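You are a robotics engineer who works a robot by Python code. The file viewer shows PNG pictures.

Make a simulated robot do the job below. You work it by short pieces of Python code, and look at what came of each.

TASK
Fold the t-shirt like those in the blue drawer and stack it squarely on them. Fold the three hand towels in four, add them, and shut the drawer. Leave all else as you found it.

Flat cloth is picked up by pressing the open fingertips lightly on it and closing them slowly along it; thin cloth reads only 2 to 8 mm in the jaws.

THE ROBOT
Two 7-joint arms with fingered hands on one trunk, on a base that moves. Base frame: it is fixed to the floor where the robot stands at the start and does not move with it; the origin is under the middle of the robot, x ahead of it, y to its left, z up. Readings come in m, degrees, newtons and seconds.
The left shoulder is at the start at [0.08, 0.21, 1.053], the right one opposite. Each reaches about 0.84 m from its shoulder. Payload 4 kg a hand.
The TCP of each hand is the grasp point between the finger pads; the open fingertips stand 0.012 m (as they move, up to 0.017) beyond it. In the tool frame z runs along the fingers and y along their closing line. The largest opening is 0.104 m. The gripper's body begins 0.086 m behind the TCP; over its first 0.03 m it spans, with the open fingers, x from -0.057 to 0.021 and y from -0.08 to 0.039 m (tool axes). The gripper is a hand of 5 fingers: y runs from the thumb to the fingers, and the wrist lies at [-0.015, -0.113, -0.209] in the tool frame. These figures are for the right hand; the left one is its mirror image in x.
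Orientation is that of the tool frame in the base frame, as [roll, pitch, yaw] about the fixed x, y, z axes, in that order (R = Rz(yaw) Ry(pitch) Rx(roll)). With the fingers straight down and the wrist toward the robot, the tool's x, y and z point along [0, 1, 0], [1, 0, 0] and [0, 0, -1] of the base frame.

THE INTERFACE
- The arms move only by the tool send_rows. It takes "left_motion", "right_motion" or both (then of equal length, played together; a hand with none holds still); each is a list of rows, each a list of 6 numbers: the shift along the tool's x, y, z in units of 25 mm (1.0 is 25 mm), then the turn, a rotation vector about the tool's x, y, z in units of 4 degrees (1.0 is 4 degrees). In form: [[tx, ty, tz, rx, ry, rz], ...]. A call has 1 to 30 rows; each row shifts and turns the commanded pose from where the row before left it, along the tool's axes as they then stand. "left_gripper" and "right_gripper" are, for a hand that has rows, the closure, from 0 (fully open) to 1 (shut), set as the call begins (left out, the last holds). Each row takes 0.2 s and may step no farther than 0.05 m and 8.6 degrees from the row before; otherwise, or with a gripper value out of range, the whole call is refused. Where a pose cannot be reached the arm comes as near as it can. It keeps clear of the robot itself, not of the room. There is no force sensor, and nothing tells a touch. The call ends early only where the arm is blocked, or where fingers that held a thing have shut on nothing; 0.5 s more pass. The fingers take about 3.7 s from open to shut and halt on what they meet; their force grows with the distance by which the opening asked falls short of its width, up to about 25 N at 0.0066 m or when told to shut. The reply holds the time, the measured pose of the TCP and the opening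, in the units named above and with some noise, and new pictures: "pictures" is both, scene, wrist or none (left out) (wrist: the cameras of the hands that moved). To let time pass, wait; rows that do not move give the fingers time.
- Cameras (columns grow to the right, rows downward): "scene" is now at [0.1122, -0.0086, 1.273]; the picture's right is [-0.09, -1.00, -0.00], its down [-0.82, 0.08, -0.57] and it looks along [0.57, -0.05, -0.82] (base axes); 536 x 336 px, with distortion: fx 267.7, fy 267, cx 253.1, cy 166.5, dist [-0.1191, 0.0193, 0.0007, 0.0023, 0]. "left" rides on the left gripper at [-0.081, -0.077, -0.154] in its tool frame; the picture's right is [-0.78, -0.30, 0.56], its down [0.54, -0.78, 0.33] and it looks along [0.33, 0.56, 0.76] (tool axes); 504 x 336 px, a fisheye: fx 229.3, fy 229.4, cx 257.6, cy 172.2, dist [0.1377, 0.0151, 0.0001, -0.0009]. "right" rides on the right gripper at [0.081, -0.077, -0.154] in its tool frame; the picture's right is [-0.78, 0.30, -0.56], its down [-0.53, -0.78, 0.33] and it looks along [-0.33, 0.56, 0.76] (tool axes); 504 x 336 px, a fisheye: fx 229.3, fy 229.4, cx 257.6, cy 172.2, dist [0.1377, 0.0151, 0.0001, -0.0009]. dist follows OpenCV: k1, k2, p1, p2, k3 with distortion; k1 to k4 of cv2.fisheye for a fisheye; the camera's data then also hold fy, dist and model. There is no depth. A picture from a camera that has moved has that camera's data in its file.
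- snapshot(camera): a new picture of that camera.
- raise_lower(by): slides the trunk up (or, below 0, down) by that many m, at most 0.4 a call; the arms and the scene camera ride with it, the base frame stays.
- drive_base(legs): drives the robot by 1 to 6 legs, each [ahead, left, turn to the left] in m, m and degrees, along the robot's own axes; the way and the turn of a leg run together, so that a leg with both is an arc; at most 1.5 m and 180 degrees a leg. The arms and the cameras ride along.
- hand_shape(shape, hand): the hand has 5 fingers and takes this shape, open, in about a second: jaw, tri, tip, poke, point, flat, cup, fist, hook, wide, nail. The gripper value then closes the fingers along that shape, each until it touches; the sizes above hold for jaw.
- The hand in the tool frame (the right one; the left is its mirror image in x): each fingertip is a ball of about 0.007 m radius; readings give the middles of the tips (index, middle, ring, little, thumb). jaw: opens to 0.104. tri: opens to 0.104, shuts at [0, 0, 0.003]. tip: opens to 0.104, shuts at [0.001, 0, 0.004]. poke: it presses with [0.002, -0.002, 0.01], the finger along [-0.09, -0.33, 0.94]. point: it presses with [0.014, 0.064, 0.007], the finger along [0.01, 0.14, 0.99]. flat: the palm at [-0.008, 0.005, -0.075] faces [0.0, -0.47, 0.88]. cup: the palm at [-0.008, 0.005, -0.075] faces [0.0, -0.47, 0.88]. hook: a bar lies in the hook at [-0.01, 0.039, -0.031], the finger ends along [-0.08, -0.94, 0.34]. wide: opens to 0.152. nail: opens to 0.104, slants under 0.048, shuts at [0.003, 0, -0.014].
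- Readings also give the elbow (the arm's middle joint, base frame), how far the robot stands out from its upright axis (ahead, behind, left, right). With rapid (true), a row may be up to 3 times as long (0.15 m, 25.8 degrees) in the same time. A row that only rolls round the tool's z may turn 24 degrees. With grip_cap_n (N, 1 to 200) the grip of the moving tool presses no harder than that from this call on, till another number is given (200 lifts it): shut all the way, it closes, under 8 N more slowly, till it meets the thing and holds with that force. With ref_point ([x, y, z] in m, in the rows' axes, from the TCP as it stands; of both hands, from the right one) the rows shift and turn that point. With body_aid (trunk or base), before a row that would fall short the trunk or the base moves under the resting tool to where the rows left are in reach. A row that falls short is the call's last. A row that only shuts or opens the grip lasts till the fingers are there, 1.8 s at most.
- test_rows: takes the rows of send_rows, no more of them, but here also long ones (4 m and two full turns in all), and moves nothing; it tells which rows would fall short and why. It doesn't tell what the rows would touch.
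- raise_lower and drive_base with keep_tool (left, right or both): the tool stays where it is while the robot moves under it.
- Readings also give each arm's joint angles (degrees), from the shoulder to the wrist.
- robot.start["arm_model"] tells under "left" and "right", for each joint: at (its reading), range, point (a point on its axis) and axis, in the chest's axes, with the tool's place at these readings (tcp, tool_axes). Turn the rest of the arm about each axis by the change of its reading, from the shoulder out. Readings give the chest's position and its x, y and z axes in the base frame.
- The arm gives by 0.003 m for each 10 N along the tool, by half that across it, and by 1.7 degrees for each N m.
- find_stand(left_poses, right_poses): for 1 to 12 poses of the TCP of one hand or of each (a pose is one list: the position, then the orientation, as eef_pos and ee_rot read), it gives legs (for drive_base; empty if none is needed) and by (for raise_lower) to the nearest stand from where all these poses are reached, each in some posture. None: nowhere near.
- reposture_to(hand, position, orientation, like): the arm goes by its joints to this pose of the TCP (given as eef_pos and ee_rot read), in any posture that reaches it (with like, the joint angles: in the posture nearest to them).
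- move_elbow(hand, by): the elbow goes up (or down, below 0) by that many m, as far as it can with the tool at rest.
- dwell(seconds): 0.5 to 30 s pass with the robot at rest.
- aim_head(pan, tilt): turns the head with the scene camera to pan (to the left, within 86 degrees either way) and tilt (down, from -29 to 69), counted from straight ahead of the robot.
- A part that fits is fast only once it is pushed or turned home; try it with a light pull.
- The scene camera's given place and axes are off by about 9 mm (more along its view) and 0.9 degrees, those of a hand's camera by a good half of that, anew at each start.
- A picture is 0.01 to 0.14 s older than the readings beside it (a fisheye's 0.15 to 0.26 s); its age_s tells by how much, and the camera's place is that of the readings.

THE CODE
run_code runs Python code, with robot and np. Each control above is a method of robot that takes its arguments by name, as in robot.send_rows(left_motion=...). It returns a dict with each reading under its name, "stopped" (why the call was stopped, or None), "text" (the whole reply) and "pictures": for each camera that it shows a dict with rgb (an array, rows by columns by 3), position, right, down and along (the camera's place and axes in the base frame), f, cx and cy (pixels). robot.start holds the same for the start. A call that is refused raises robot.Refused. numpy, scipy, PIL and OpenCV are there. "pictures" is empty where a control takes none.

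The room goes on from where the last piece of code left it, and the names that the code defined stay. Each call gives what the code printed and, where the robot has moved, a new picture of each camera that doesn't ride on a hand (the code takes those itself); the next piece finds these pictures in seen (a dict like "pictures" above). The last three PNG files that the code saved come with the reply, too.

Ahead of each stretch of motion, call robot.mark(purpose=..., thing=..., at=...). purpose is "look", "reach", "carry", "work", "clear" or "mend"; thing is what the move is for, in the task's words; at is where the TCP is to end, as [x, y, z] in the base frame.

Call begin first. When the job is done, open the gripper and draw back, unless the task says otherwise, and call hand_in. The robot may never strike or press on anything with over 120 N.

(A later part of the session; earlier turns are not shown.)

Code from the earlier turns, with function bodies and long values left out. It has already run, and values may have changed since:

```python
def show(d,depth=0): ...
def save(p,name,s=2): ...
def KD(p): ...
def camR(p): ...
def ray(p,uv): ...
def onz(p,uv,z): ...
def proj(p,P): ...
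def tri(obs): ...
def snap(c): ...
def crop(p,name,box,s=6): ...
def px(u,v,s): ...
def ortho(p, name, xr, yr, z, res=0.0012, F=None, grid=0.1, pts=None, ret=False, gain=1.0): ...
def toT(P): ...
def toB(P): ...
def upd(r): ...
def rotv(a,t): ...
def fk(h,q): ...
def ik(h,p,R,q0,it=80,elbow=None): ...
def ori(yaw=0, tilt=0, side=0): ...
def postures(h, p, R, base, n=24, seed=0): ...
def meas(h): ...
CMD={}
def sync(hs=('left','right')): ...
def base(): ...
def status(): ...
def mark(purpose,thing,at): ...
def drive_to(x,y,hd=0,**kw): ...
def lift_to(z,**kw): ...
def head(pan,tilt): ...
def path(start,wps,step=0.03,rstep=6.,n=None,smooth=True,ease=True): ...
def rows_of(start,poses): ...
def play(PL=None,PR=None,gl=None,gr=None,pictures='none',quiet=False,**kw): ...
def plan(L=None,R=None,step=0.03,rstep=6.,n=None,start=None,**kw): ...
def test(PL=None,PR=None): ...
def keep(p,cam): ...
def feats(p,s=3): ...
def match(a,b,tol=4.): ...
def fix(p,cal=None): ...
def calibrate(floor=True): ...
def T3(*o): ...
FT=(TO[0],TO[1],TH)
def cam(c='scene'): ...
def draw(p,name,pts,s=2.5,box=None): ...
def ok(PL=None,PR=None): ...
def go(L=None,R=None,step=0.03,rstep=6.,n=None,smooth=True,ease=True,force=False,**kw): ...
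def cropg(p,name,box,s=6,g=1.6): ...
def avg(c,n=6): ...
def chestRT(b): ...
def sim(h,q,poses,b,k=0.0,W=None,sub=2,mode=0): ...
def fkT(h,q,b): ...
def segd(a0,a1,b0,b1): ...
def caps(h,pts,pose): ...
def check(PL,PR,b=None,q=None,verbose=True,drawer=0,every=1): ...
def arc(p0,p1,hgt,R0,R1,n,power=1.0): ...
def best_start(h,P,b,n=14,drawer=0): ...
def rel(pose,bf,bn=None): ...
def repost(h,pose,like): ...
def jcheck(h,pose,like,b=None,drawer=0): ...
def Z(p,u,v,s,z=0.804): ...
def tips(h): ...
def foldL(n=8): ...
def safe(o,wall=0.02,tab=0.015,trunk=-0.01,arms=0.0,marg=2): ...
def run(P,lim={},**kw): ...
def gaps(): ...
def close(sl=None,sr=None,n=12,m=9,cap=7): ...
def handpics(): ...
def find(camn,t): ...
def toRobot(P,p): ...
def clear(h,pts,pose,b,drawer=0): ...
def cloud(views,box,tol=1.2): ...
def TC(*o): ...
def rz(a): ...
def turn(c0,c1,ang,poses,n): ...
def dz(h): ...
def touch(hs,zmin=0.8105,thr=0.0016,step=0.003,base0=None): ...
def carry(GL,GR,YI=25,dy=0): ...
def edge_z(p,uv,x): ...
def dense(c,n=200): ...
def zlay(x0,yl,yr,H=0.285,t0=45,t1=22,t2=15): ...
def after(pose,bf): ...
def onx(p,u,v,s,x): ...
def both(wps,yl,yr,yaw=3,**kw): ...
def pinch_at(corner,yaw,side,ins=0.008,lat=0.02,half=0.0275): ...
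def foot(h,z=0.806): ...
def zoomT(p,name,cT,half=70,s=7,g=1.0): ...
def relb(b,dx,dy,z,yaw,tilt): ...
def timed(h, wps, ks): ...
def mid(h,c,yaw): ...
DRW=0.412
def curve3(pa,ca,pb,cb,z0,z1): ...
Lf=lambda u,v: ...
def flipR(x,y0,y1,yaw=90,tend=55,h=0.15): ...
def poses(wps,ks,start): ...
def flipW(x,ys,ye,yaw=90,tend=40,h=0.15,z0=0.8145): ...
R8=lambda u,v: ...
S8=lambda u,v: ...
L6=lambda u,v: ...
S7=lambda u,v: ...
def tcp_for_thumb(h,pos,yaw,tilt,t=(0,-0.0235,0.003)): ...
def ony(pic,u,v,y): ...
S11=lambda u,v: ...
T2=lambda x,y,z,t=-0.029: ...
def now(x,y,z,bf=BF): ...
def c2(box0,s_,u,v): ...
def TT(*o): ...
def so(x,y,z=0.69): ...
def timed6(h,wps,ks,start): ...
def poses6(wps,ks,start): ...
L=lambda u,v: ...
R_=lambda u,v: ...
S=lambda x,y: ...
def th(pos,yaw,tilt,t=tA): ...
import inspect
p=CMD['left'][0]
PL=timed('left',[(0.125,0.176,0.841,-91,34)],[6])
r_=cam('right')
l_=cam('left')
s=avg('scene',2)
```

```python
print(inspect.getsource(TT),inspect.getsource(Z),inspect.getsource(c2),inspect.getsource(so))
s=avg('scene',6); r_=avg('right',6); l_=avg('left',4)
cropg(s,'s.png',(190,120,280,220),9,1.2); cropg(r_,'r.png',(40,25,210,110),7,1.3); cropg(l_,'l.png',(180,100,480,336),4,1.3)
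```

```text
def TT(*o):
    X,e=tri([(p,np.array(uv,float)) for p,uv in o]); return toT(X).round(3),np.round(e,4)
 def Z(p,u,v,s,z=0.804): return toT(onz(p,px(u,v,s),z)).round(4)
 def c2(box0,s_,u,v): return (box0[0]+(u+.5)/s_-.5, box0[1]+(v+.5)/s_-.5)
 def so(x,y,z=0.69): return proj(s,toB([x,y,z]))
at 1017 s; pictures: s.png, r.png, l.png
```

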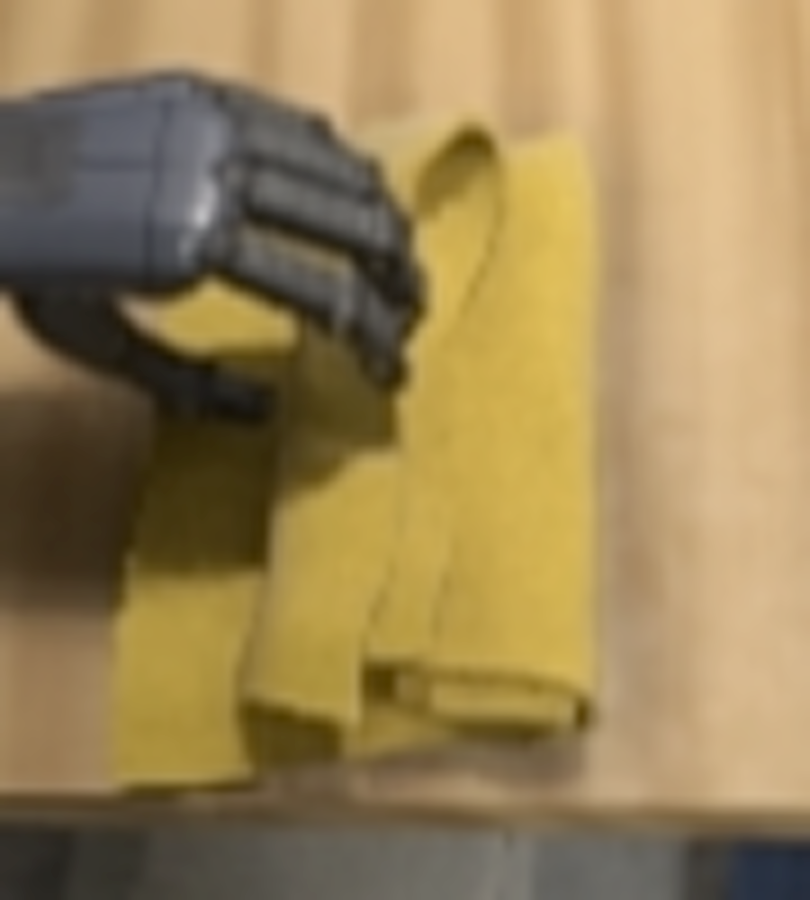

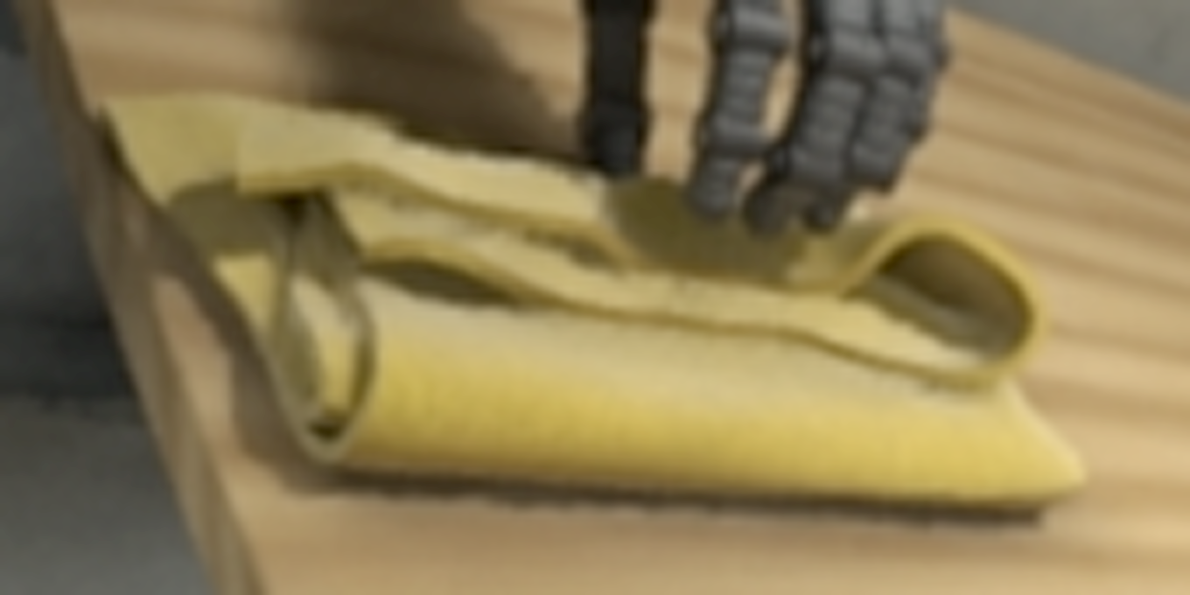

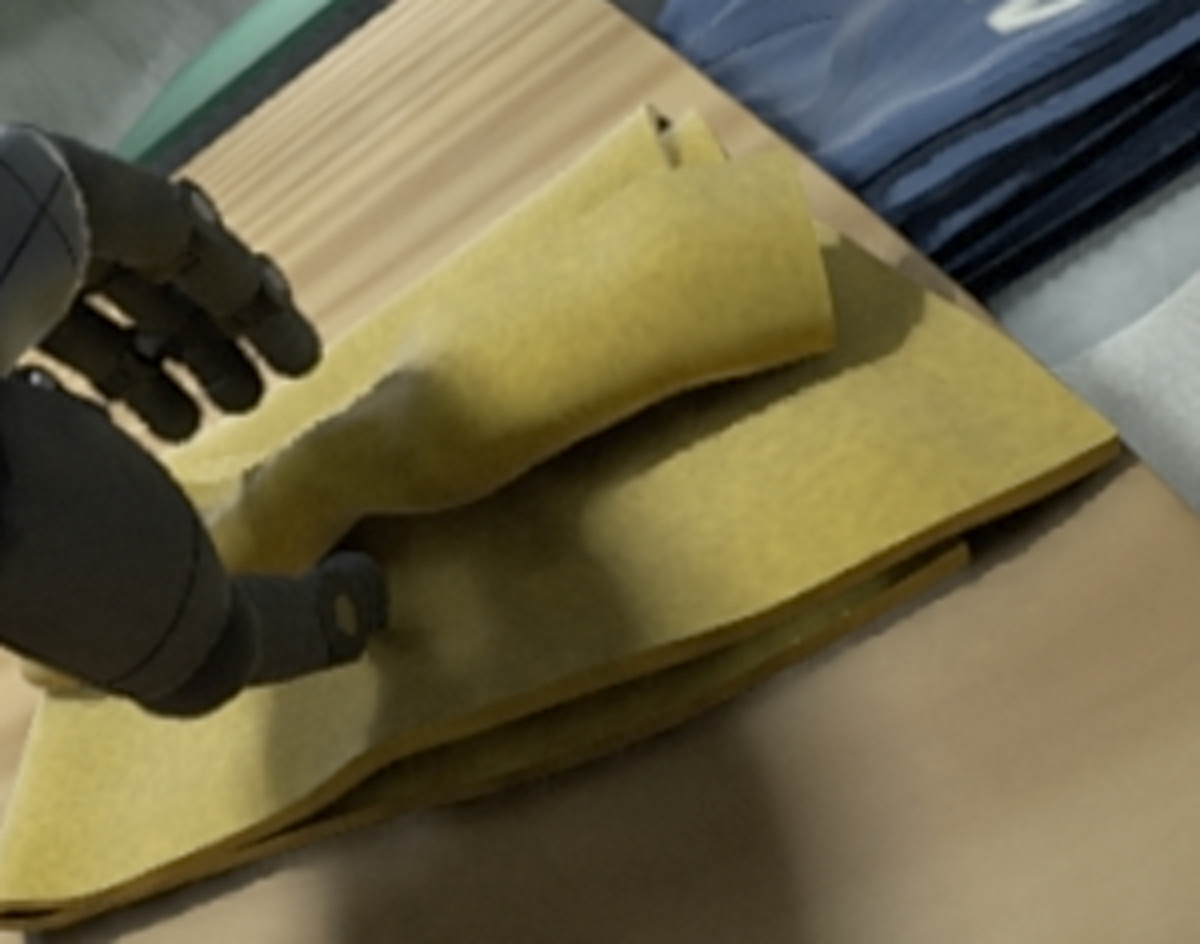

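```python
S_=lambda u,v:(s,c2((190,120),9,u,v)); R_=lambda u,v:(r_,c2((40,25),7,u,v)); L_=lambda u,v:(l_,c2((180,100),4,u,v))
print('upper tab near corner',TT(S_(355,722),R_(240,188)),TT(R_(240,188),L_(795,152)))
print('crease near',TT(S_(243,705),L_(833,345)))
print('lower tab near corner',TT(S_(430,665),R_(362,262)))
print('far loop top',TT(S_(475,122),R_(935,215)))
print('far loop low',TT(S_(500,195),R_(990,385)))
print('fold far corner',TT(S_(585,135),R_(1085,475)))
print('fold near',TT(S_(595,712),R_(335,455)))
print('left near corner',TT(S_(115,785),R_(105,105)),TT(S_(115,785),L_(1118,438)))
print('index tip',TT(S_(388,372),R_(712,195)), [ (meas('left')[0]+meas('left')[1]@t).round(3) for t in tips('left')])
```

```text
upper tab near corner (array([0.01 , 0.161, 0.832]), array([[-0. ,  0.2],
       [ 0.3, -0.1]])) (array([0.01 , 0.161, 0.832]), array([[ 0.2,  0. ],
       [ 0.4, -0.1]]))
crease near (array([0.025, 0.196, 0.815]), array([[ 0.2, -0.5],
       [ 2.2, -0.1]]))
lower tab near corner (array([0.031, 0.139, 0.83 ]), array([[ 0. , -0.2],
       [-0.4,  0.1]]))
far loop top (array([0.181, 0.133, 0.881]), array([[-1.7,  4.2],
       [ 6.8, -0.7]]))
far loop low (array([0.205, 0.122, 0.833]), array([[ 0.2, -0.4],
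       [-0.7,  0. ]]))
fold far corner (array([0.234, 0.094, 0.825]), array([[-0.2,  0.4],
       [ 0.6, -0. ]]))
fold near (array([0.019, 0.09 , 0.815]), array([[-0.1,  1.2],
       [ 2.2, -0.5]]))
left near corner (array([-0.001,  0.235,  0.808]), array([[-0. ,  0.2],
       [ 0.3, -0. ]])) (array([0.001, 0.235, 0.806]), array([[ 0.1, -0.2],
       [ 1. ,  0.1]]))
index tip (array([0.118, 0.154, 0.856]), array([[ 0. , -0.1],
       [-0.1,  0. ]])) [array([0.119, 0.152, 0.851]), array([0.136, 0.151, 0.852]), array([0.152, 0.154, 0.855]), array([0.168, 0.157, 0.867]), array([0.125, 0.197, 0.822])]
at 1017 s; pictures: none, as the robot has not moved
```

```python
mark('work','yellow hand towel',(0.115,0.285,0.832))
PL=timed('left',[(0.120,0.170,0.848,-91,16),(0.115,0.165,0.836,-91,3),(0.115,0.167,0.829,-91,0)],[5,9,11])
run((PL,None),lim=dict(drawer=DRW,marg=0),gl=0.15); gaps()
print([ (meas('left')[0]+meas('left')[1]@t).round(3) for t in tips('left')])
r_=cam('right'); cropg(r_,'r.png',(40,25,210,110),7,1.3); l_=cam('left'); cropg(l_,'l.png',(100,60,504,336),2.6,1.4)
```

```text
left {'err': 0.0, 'wall': 0.142, 'tab': 0.061, 'trunk': 0.205, 'marg': 24, 'dq': 5, 'q': [9, 35, -24, 58, 50, -85, -81], 'elb': [-0.161, 0.342, 1.014]}
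right {'err': 0.0, 'wall': 0.613, 'tab': 0.147, 'trunk': 0.149, 'marg': 24, 'dq': 0, 'q': [9, 4, 37, 103, 56, -91, -72], 'elb': [-0.305, -0.101, 0.97]}
arms 0.293
left gap idx/mid-thumb 0.1022 0.1023 dz -0.0007 | right gap idx/mid-thumb 0.0264 0.0246 dz -0.0003 | 
[array([0.108, 0.116, 0.825]), array([0.125, 0.116, 0.824]), array([0.142, 0.115, 0.828]), array([0.157, 0.114, 0.845]), array([0.116, 0.218, 0.825])]
at 1020 s; pictures: scene, r.png, l.png
```

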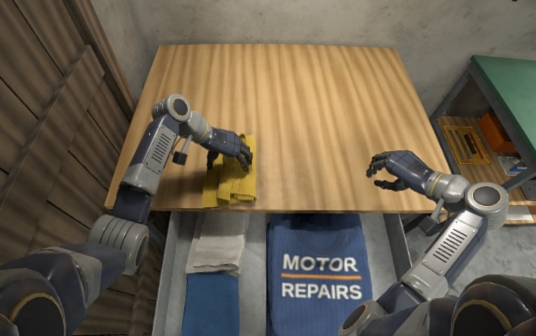

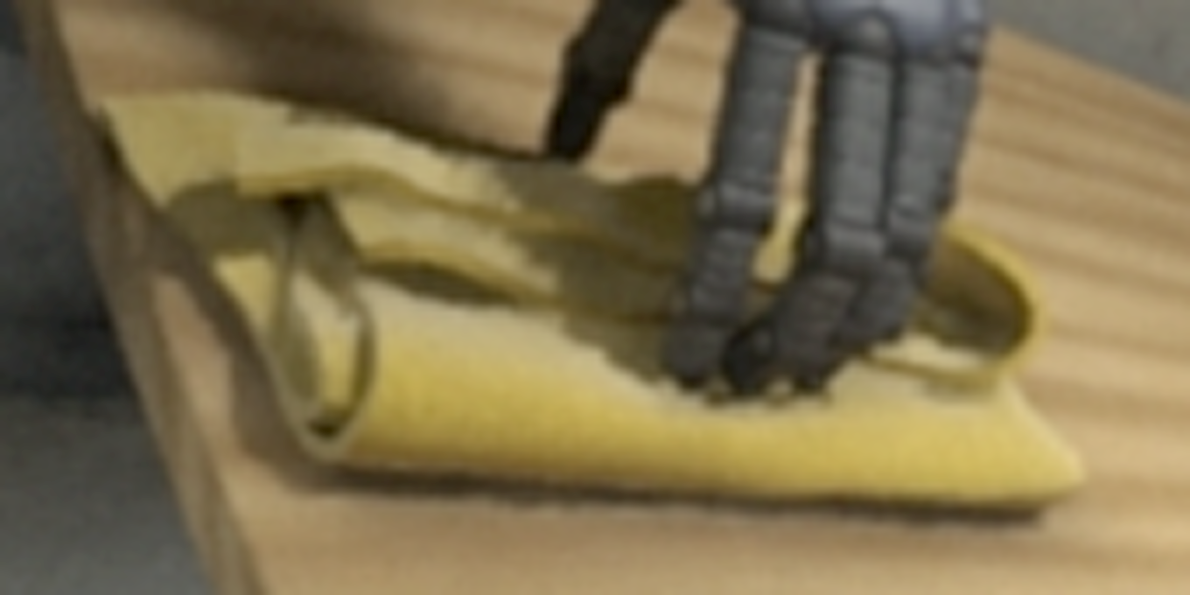

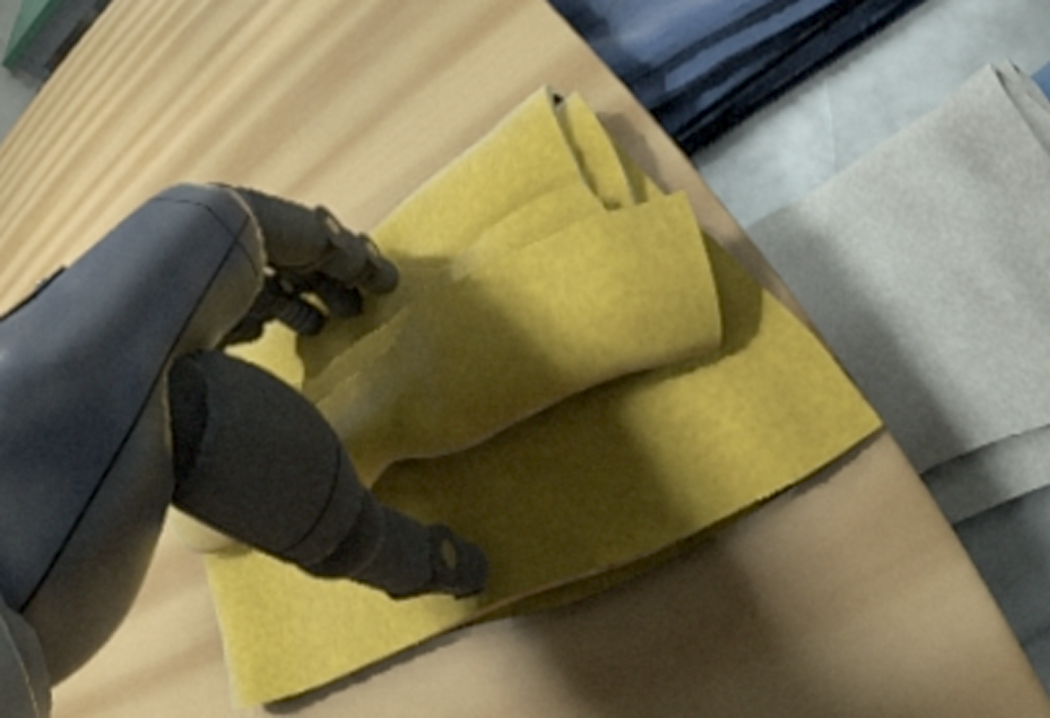

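```python
PL=timed('left',[(0.115,0.20,0.8285,-91,0),(0.115,0.235,0.832,-91,0)],[5,10])
run((PL,None),lim=dict(drawer=DRW,marg=0)); gaps()
r_=cam('right'); cropg(r_,'r.png',(40,15,210,110),7,1.3); l_=cam('left'); cropg(l_,'l.png',(100,60,504,336),2.6,1.4)
s=avg('scene',2)
ortho(s,'o.png',(-0.08,0.36),(-0.05,0.36),0.812,F=FT,res=0.0006,grid=0.05,gain=1.2)
```

```text
left {'err': 0.0, 'wall': 0.145, 'tab': 0.066, 'trunk': 0.206, 'marg': 25, 'dq': 1, 'q': [19, 35, -25, 59, 51, -90, -88], 'elb': [-0.167, 0.367, 1.015]}
right {'err': 0.0, 'wall': 0.613, 'tab': 0.147, 'trunk': 0.149, 'marg': 24, 'dq': 0, 'q': [9, 4, 37, 103, 55, -91, -72], 'elb': [-0.305, -0.101, 0.97]}
arms 0.299
left gap idx/mid-thumb 0.1022 0.1023 dz -0.0012 | right gap idx/mid-thumb 0.0264 0.0246 dz -0.0003 |
at 1023 s; pictures: scene, r.png, l.png, o.png
```

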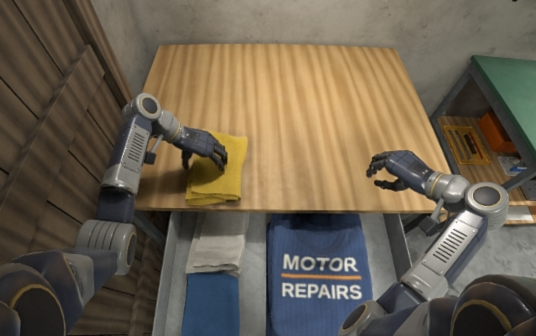

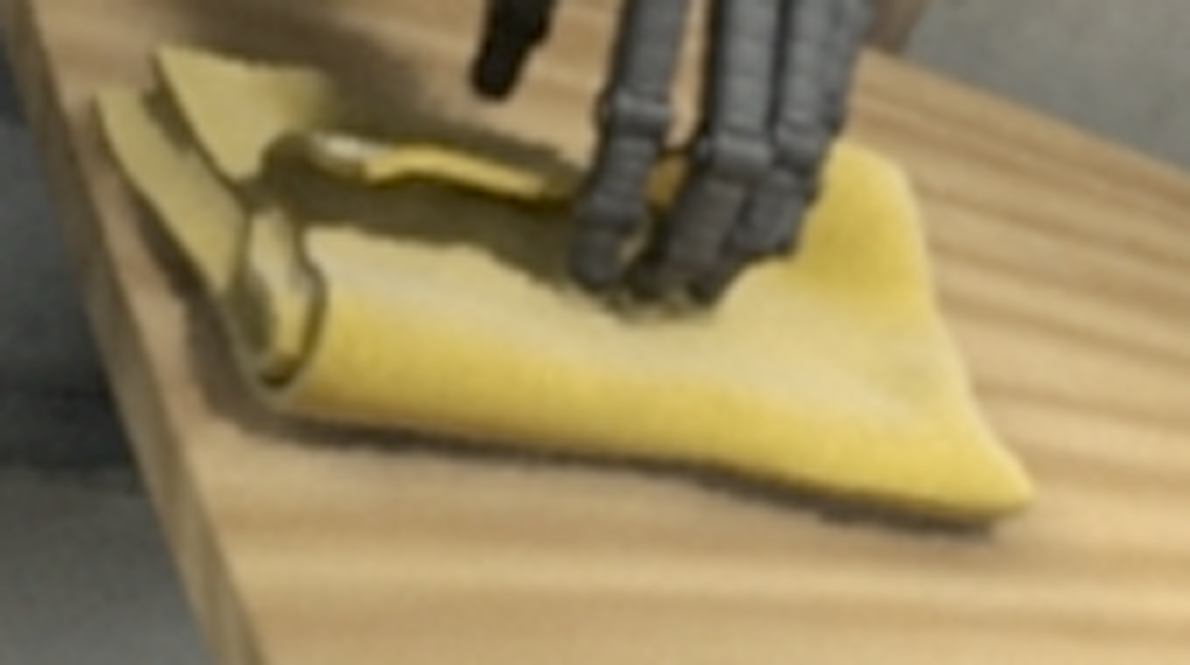

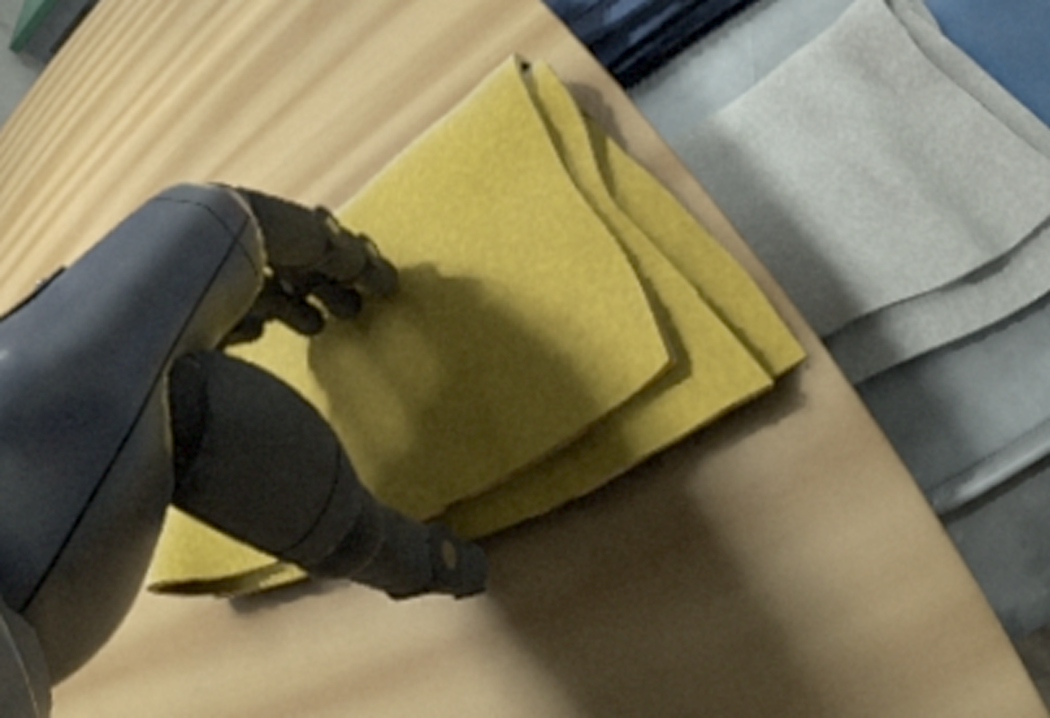

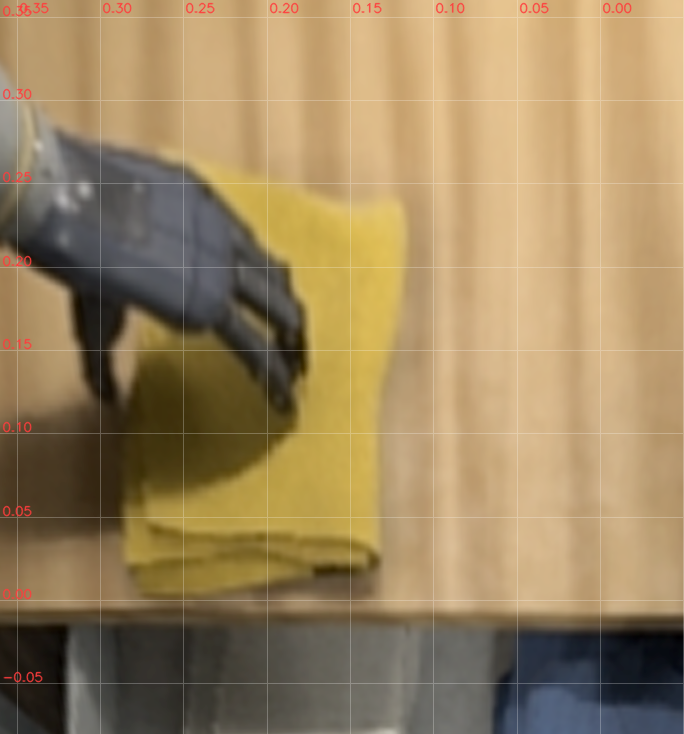

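```python
r_=avg('right',4); cropg(r_,'r.png',(40,15,210,110),7,1.3); l_=avg('left',3); cropg(l_,'l.png',(100,60,504,336),2.6,1.4)
s=avg('scene',4)
ortho(s,'o.png',(-0.08,0.36),(-0.05,0.36),0.812,F=FT,res=0.0006,grid=0.05,gain=1.2)
```

```text
at 1023 s; pictures: r.png, l.png, o.png
```

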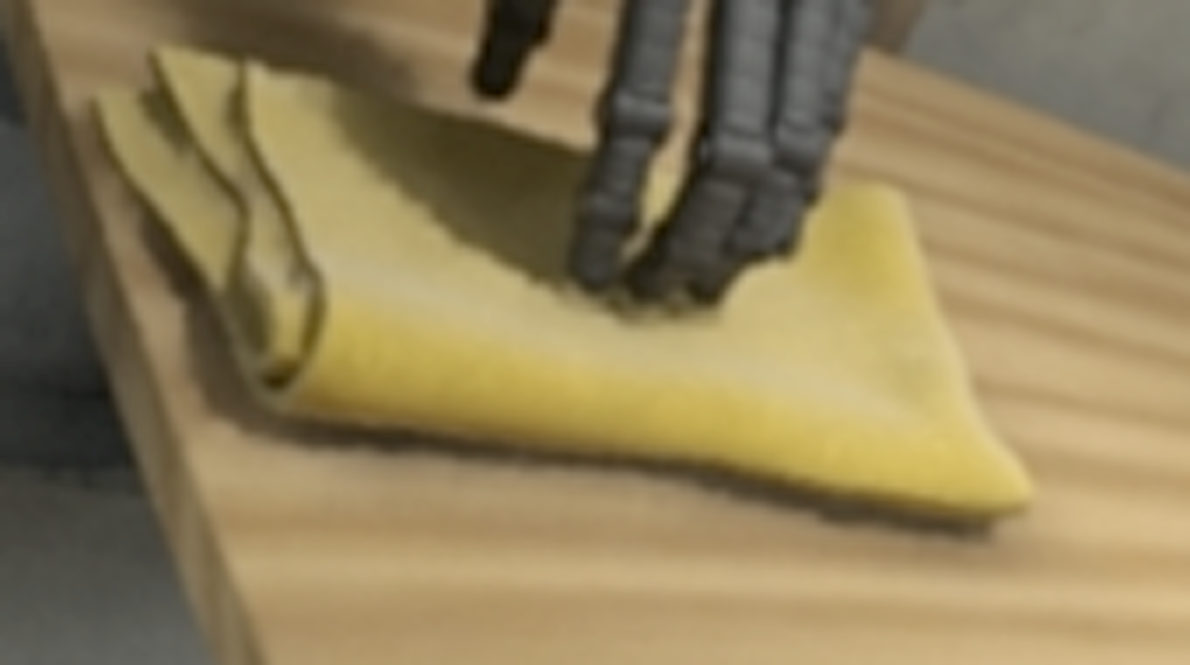

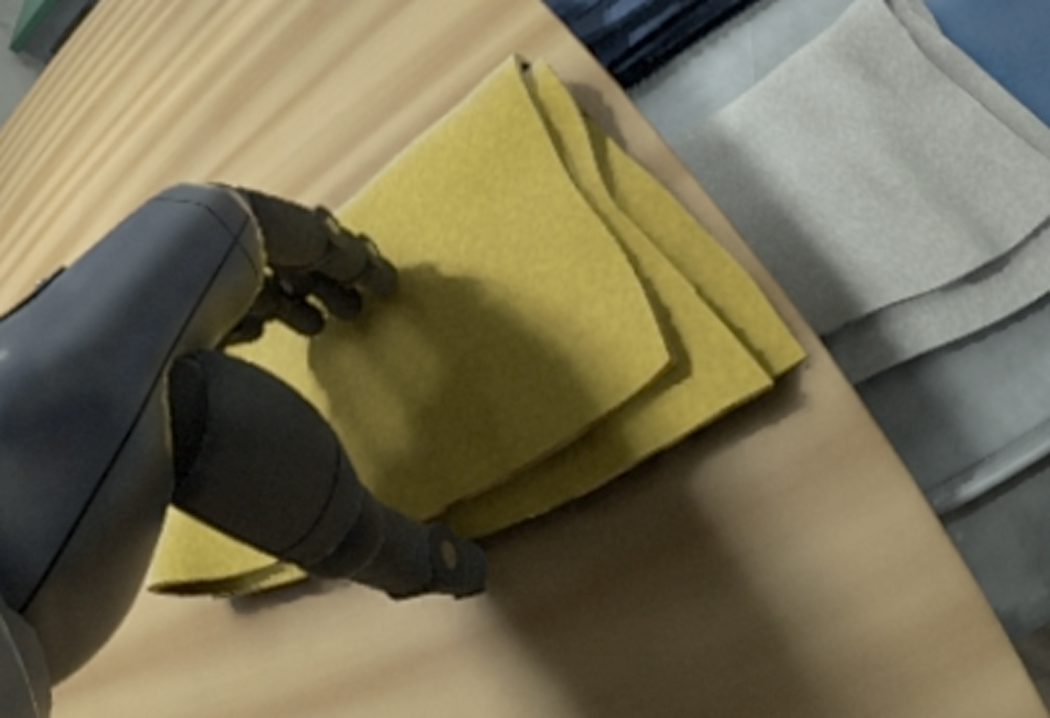

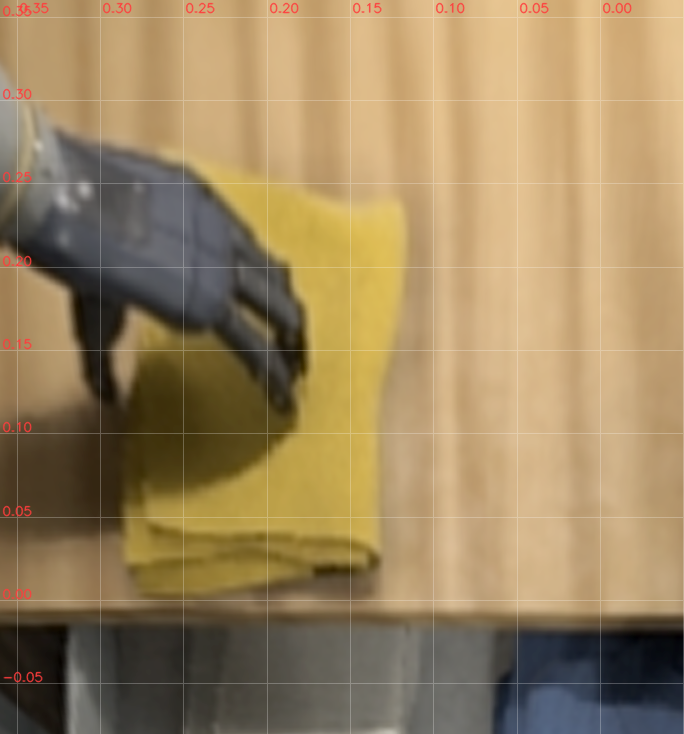

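```python
P1=timed('left',[(0.125,0.225,0.845,-98,1),(0.135,0.204,0.838,-110,2),(0.135,0.203,0.8205,-112,2)],[3,7,11])
P2=poses([(0.152,0.205,0.8205,-70,2),(0.150,0.208,0.8205,0,2),(0.128,0.21,0.8205,72,2)],[8,18,29],(0.135,0.203,0.8205,-112,2))
o=check(P1+P2,None,drawer=DRW); 
print(o)
```

```text
left {'err': 0.0, 'wall': 0.148, 'tab': 0.058, 'trunk': 0.173, 'marg': 17, 'dq': 11, 'q': [-21, 33, -13, 58, -31, -98, 101], 'elb': [-0.177, 0.261, 1.007]}
right {'err': 0.0, 'wall': 0.613, 'tab': 0.147, 'trunk': 0.149, 'marg': 24, 'dq': 0, 'q': [9, 4, 37, 103, 55, -91, -72], 'elb': [-0.305, -0.101, 0.97]}
arms 0.226
{'left': {'err': np.float64(3.2954560084489527e-12), 'wall': np.float64(0.14780270450810773), 'tab': np.float64(0.05775023036257314), 'trunk': np.float64(0.17255143107328375), 'marg': np.float64(16.53494397518351), 'dq': np.float64(11.128682263532383), 'q': array([-20.85143578,  32.66827434, -13.29590593,  57.57008699,
       -30.98222621, -98.46505602, 101.11505265]), 'elb': array([-0.17693933,  0.26073899,  1.00742731])}, 'right': {'err': np.float64(2.386636099482589e-14), 'wall': np.float64(0.6128540872476331), 'tab': np.float64(0.14679702246284193), 'trunk': np.float64(0.14948746904522991), 'marg': np.float64(23.504728549605687), 'dq': np.float64(0.06527356236475867), 'q': array([  8.66085936,   4.29650644,  37.33472644, 102.80000407,
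        55.4046707 , -91.49527145, -72.09673908]), 'elb': array([-0.30543465, -0.10085409,  0.97014231])}, 'arms': np.float64(0.22612036926107745)}
at 1023 s; pictures: none, as the robot has not moved
```

```python
mark('reach','yellow hand towel',(0.135,0.206,0.8205))
P1=timed('left',[(0.121,0.230,0.845,-96,1),(0.134,0.208,0.842,-110,2),(0.135,0.206,0.8205,-112,2)],[2,6,11])
run((P1,None),lim=dict(drawer=DRW,marg=0),gl=0.2); gaps()
r_=cam('right'); cropg(r_,'r.png',(40,15,210,110),7,1.3); l_=cam('left'); cropg(l_,'l.png',(100,60,504,336),2.6,1.4)
s=avg('scene',2)
ortho(s,'o.png',(-0.08,0.36),(-0.05,0.36),0.812,F=FT,res=0.0006,grid=0.05,gain=1.2,pts=foot('left'))
```

```text
left {'err': 0.0, 'wall': 0.147, 'tab': 0.058, 'trunk': 0.213, 'marg': 20, 'dq': 5, 'q': [8, 49, -27, 32, 58, -92, -109], 'elb': [-0.102, 0.349, 1.062]}
right {'err': 0.0, 'wall': 0.613, 'tab': 0.147, 'trunk': 0.149, 'marg': 24, 'dq': 0, 'q': [9, 4, 37, 103, 55, -91, -72], 'elb': [-0.305, -0.101, 0.97]}
arms 0.304
left gap idx/mid-thumb 0.0885 0.0907 dz 0.0022 | right gap idx/mid-thumb 0.0264 0.0246 dz -0.0002 |
at 1026 s; pictures: scene, r.png, l.png, o.png
```

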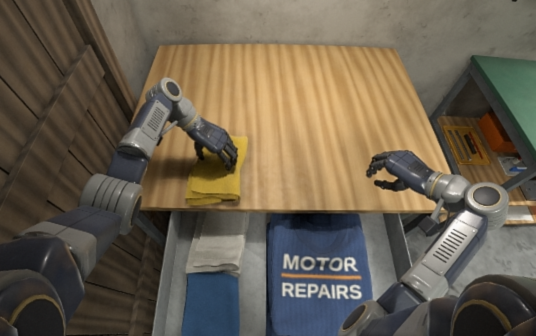

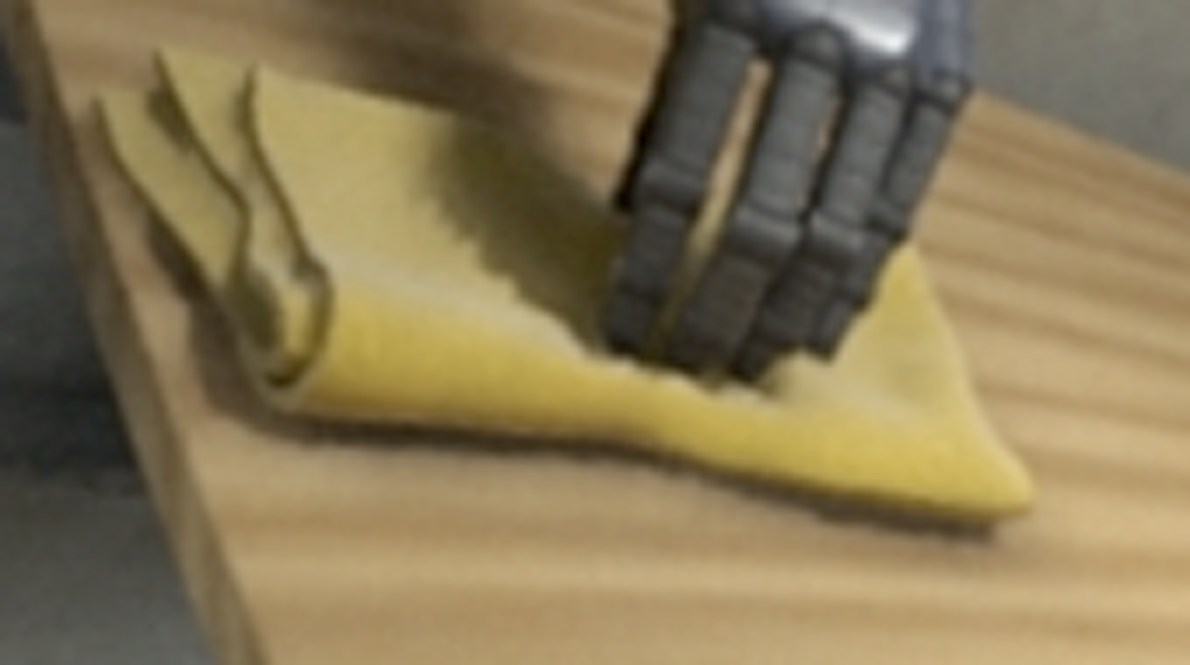

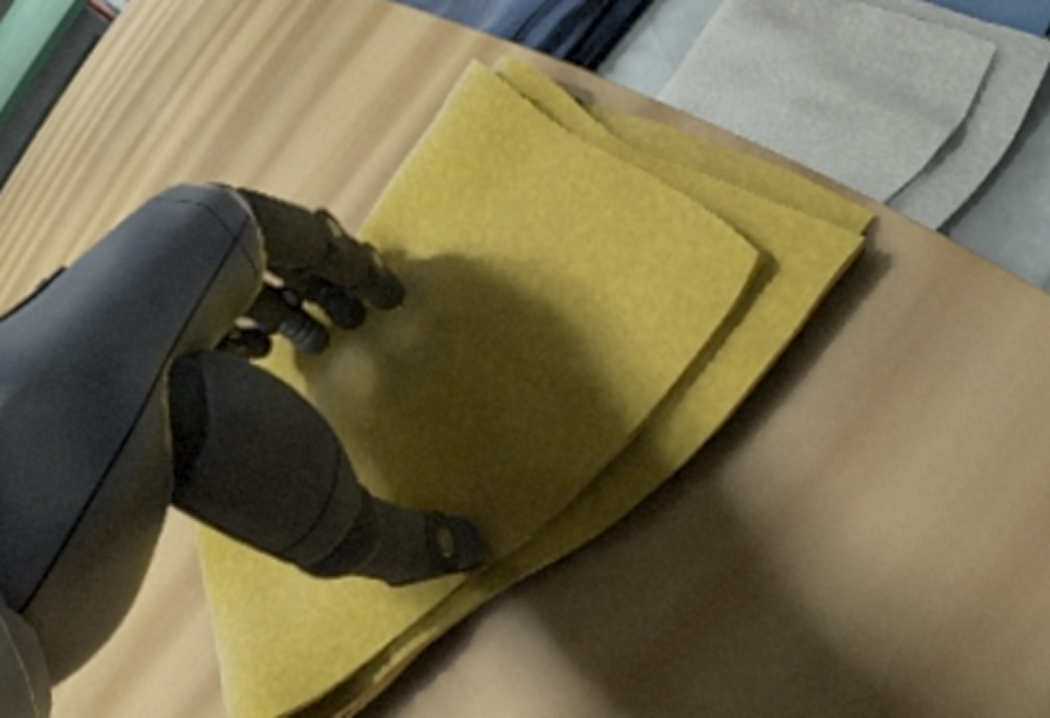

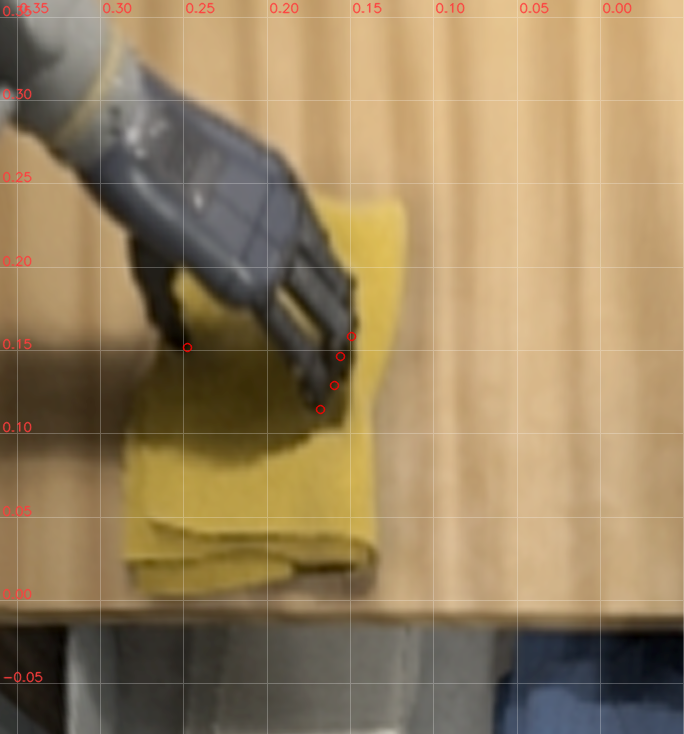

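```python
mark('carry','yellow hand towel',(0.128,0.21,0.8205))
P2=poses([(0.152,0.207,0.8205,-70,2),(0.150,0.208,0.8205,0,2),(0.128,0.21,0.8205,72,2)],[9,20,32],(0.135,0.206,0.8205,-112,2))
run((P2[:12],None),lim=dict(drawer=DRW,marg=0)); gaps()
r_=cam('right'); cropg(r_,'r.png',(40,15,210,110),7,1.3); l_=cam('left'); cropg(l_,'l.png',(100,60,504,336),2.6,1.4)
s=avg('scene',2)
ortho(s,'o.png',(-0.08,0.36),(0.0,0.40),0.812,F=FT,res=0.0006,grid=0.05,gain=1.2,pts=foot('left'))
```

```text
left {'err': 0.0, 'wall': 0.159, 'tab': 0.058, 'trunk': 0.193, 'marg': 24, 'dq': 7, 'q': [14, 25, -20, 68, 39, -67, -53], 'elb': [-0.207, 0.341, 0.992]}
right {'err': 0.0, 'wall': 0.613, 'tab': 0.147, 'trunk': 0.149, 'marg': 24, 'dq': 0, 'q': [9, 4, 37, 103, 55, -91, -72], 'elb': [-0.305, -0.101, 0.97]}
arms 0.304
left gap idx/mid-thumb 0.085 0.0865 dz 0.0022 | right gap idx/mid-thumb 0.0264 0.0246 dz -0.0003 |
at 1028 s; pictures: scene, r.png, l.png, o.png
```

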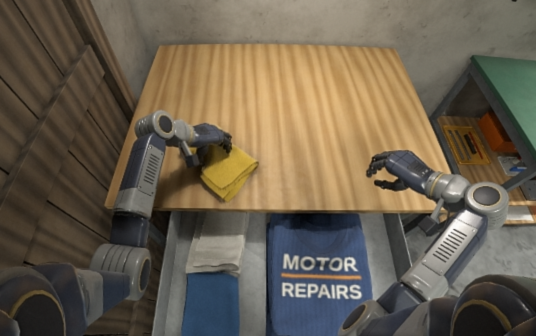

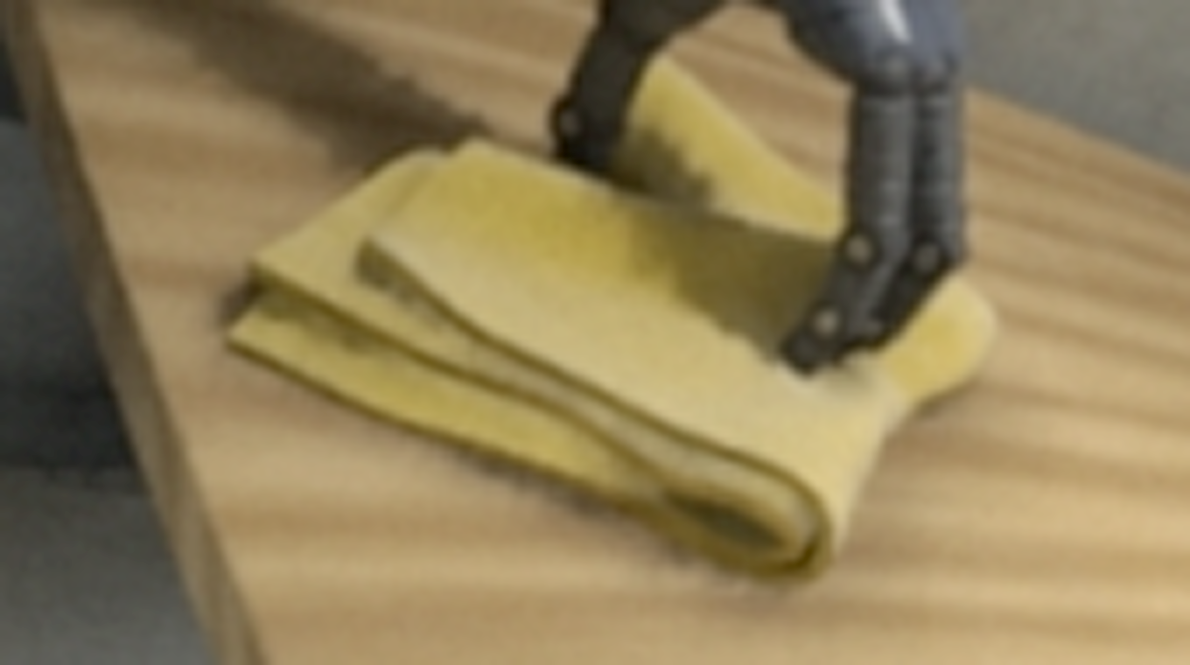

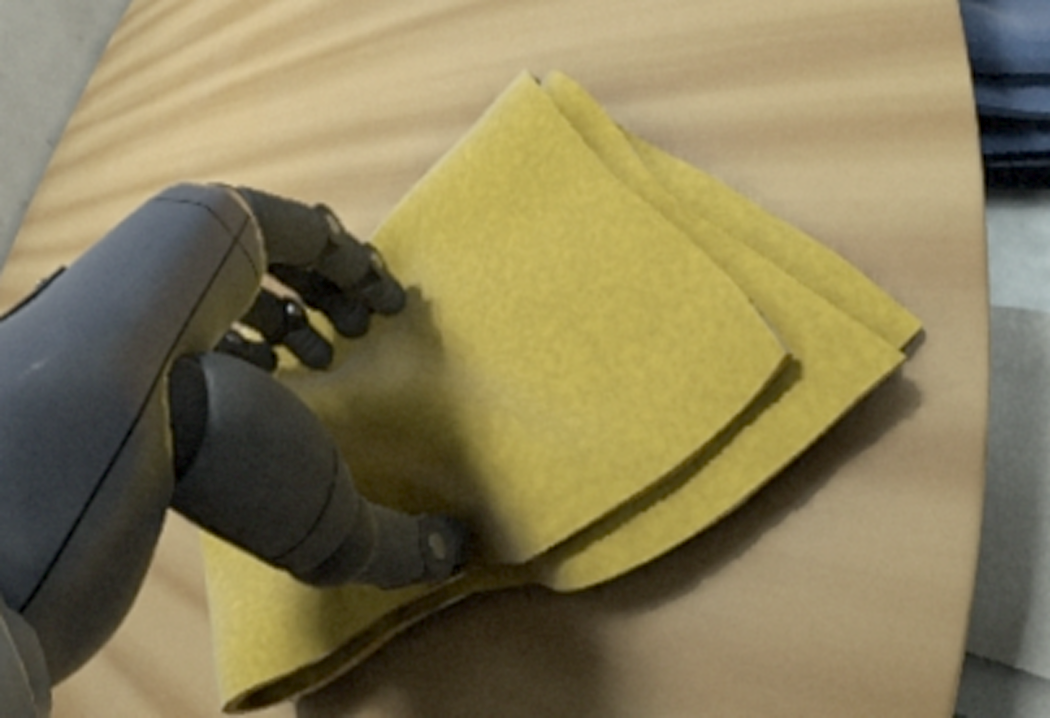

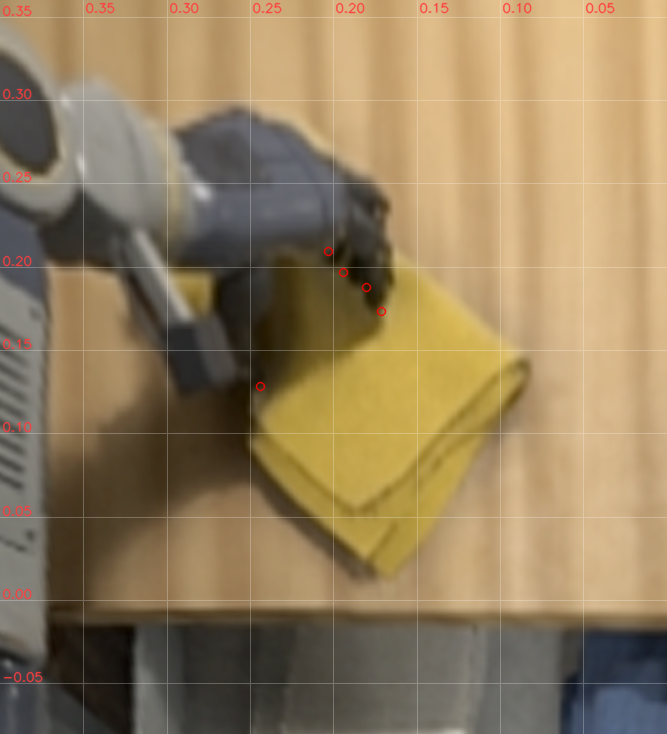

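```python
run((P2[12:22],None),lim=dict(drawer=DRW,marg=0)); gaps()
r_=cam('right'); cropg(r_,'r.png',(40,15,210,110),7,1.3); l_=cam('left'); cropg(l_,'l.png',(100,60,504,336),2.6,1.4)
s=avg('scene',2)
ortho(s,'o.png',(-0.08,0.36),(0.0,0.40),0.812,F=FT,res=0.0006,grid=0.05,gain=1.2,pts=foot('left'))
```

```text
left {'err': 0.0, 'wall': 0.178, 'tab': 0.058, 'trunk': 0.17, 'marg': 50, 'dq': 10, 'q': [-5, 16, -16, 80, -18, -63, 38], 'elb': [-0.248, 0.307, 0.977]}
right {'err': 0.0, 'wall': 0.613, 'tab': 0.147, 'trunk': 0.149, 'marg': 24, 'dq': 0, 'q': [9, 4, 37, 103, 55, -91, -72], 'elb': [-0.305, -0.101, 0.97]}
arms 0.257
left gap idx/mid-thumb 0.0833 0.0848 dz 0.0023 | right gap idx/mid-thumb 0.0264 0.0246 dz -0.0003 |
at 1031 s; pictures: scene, r.png, l.png, o.png
```

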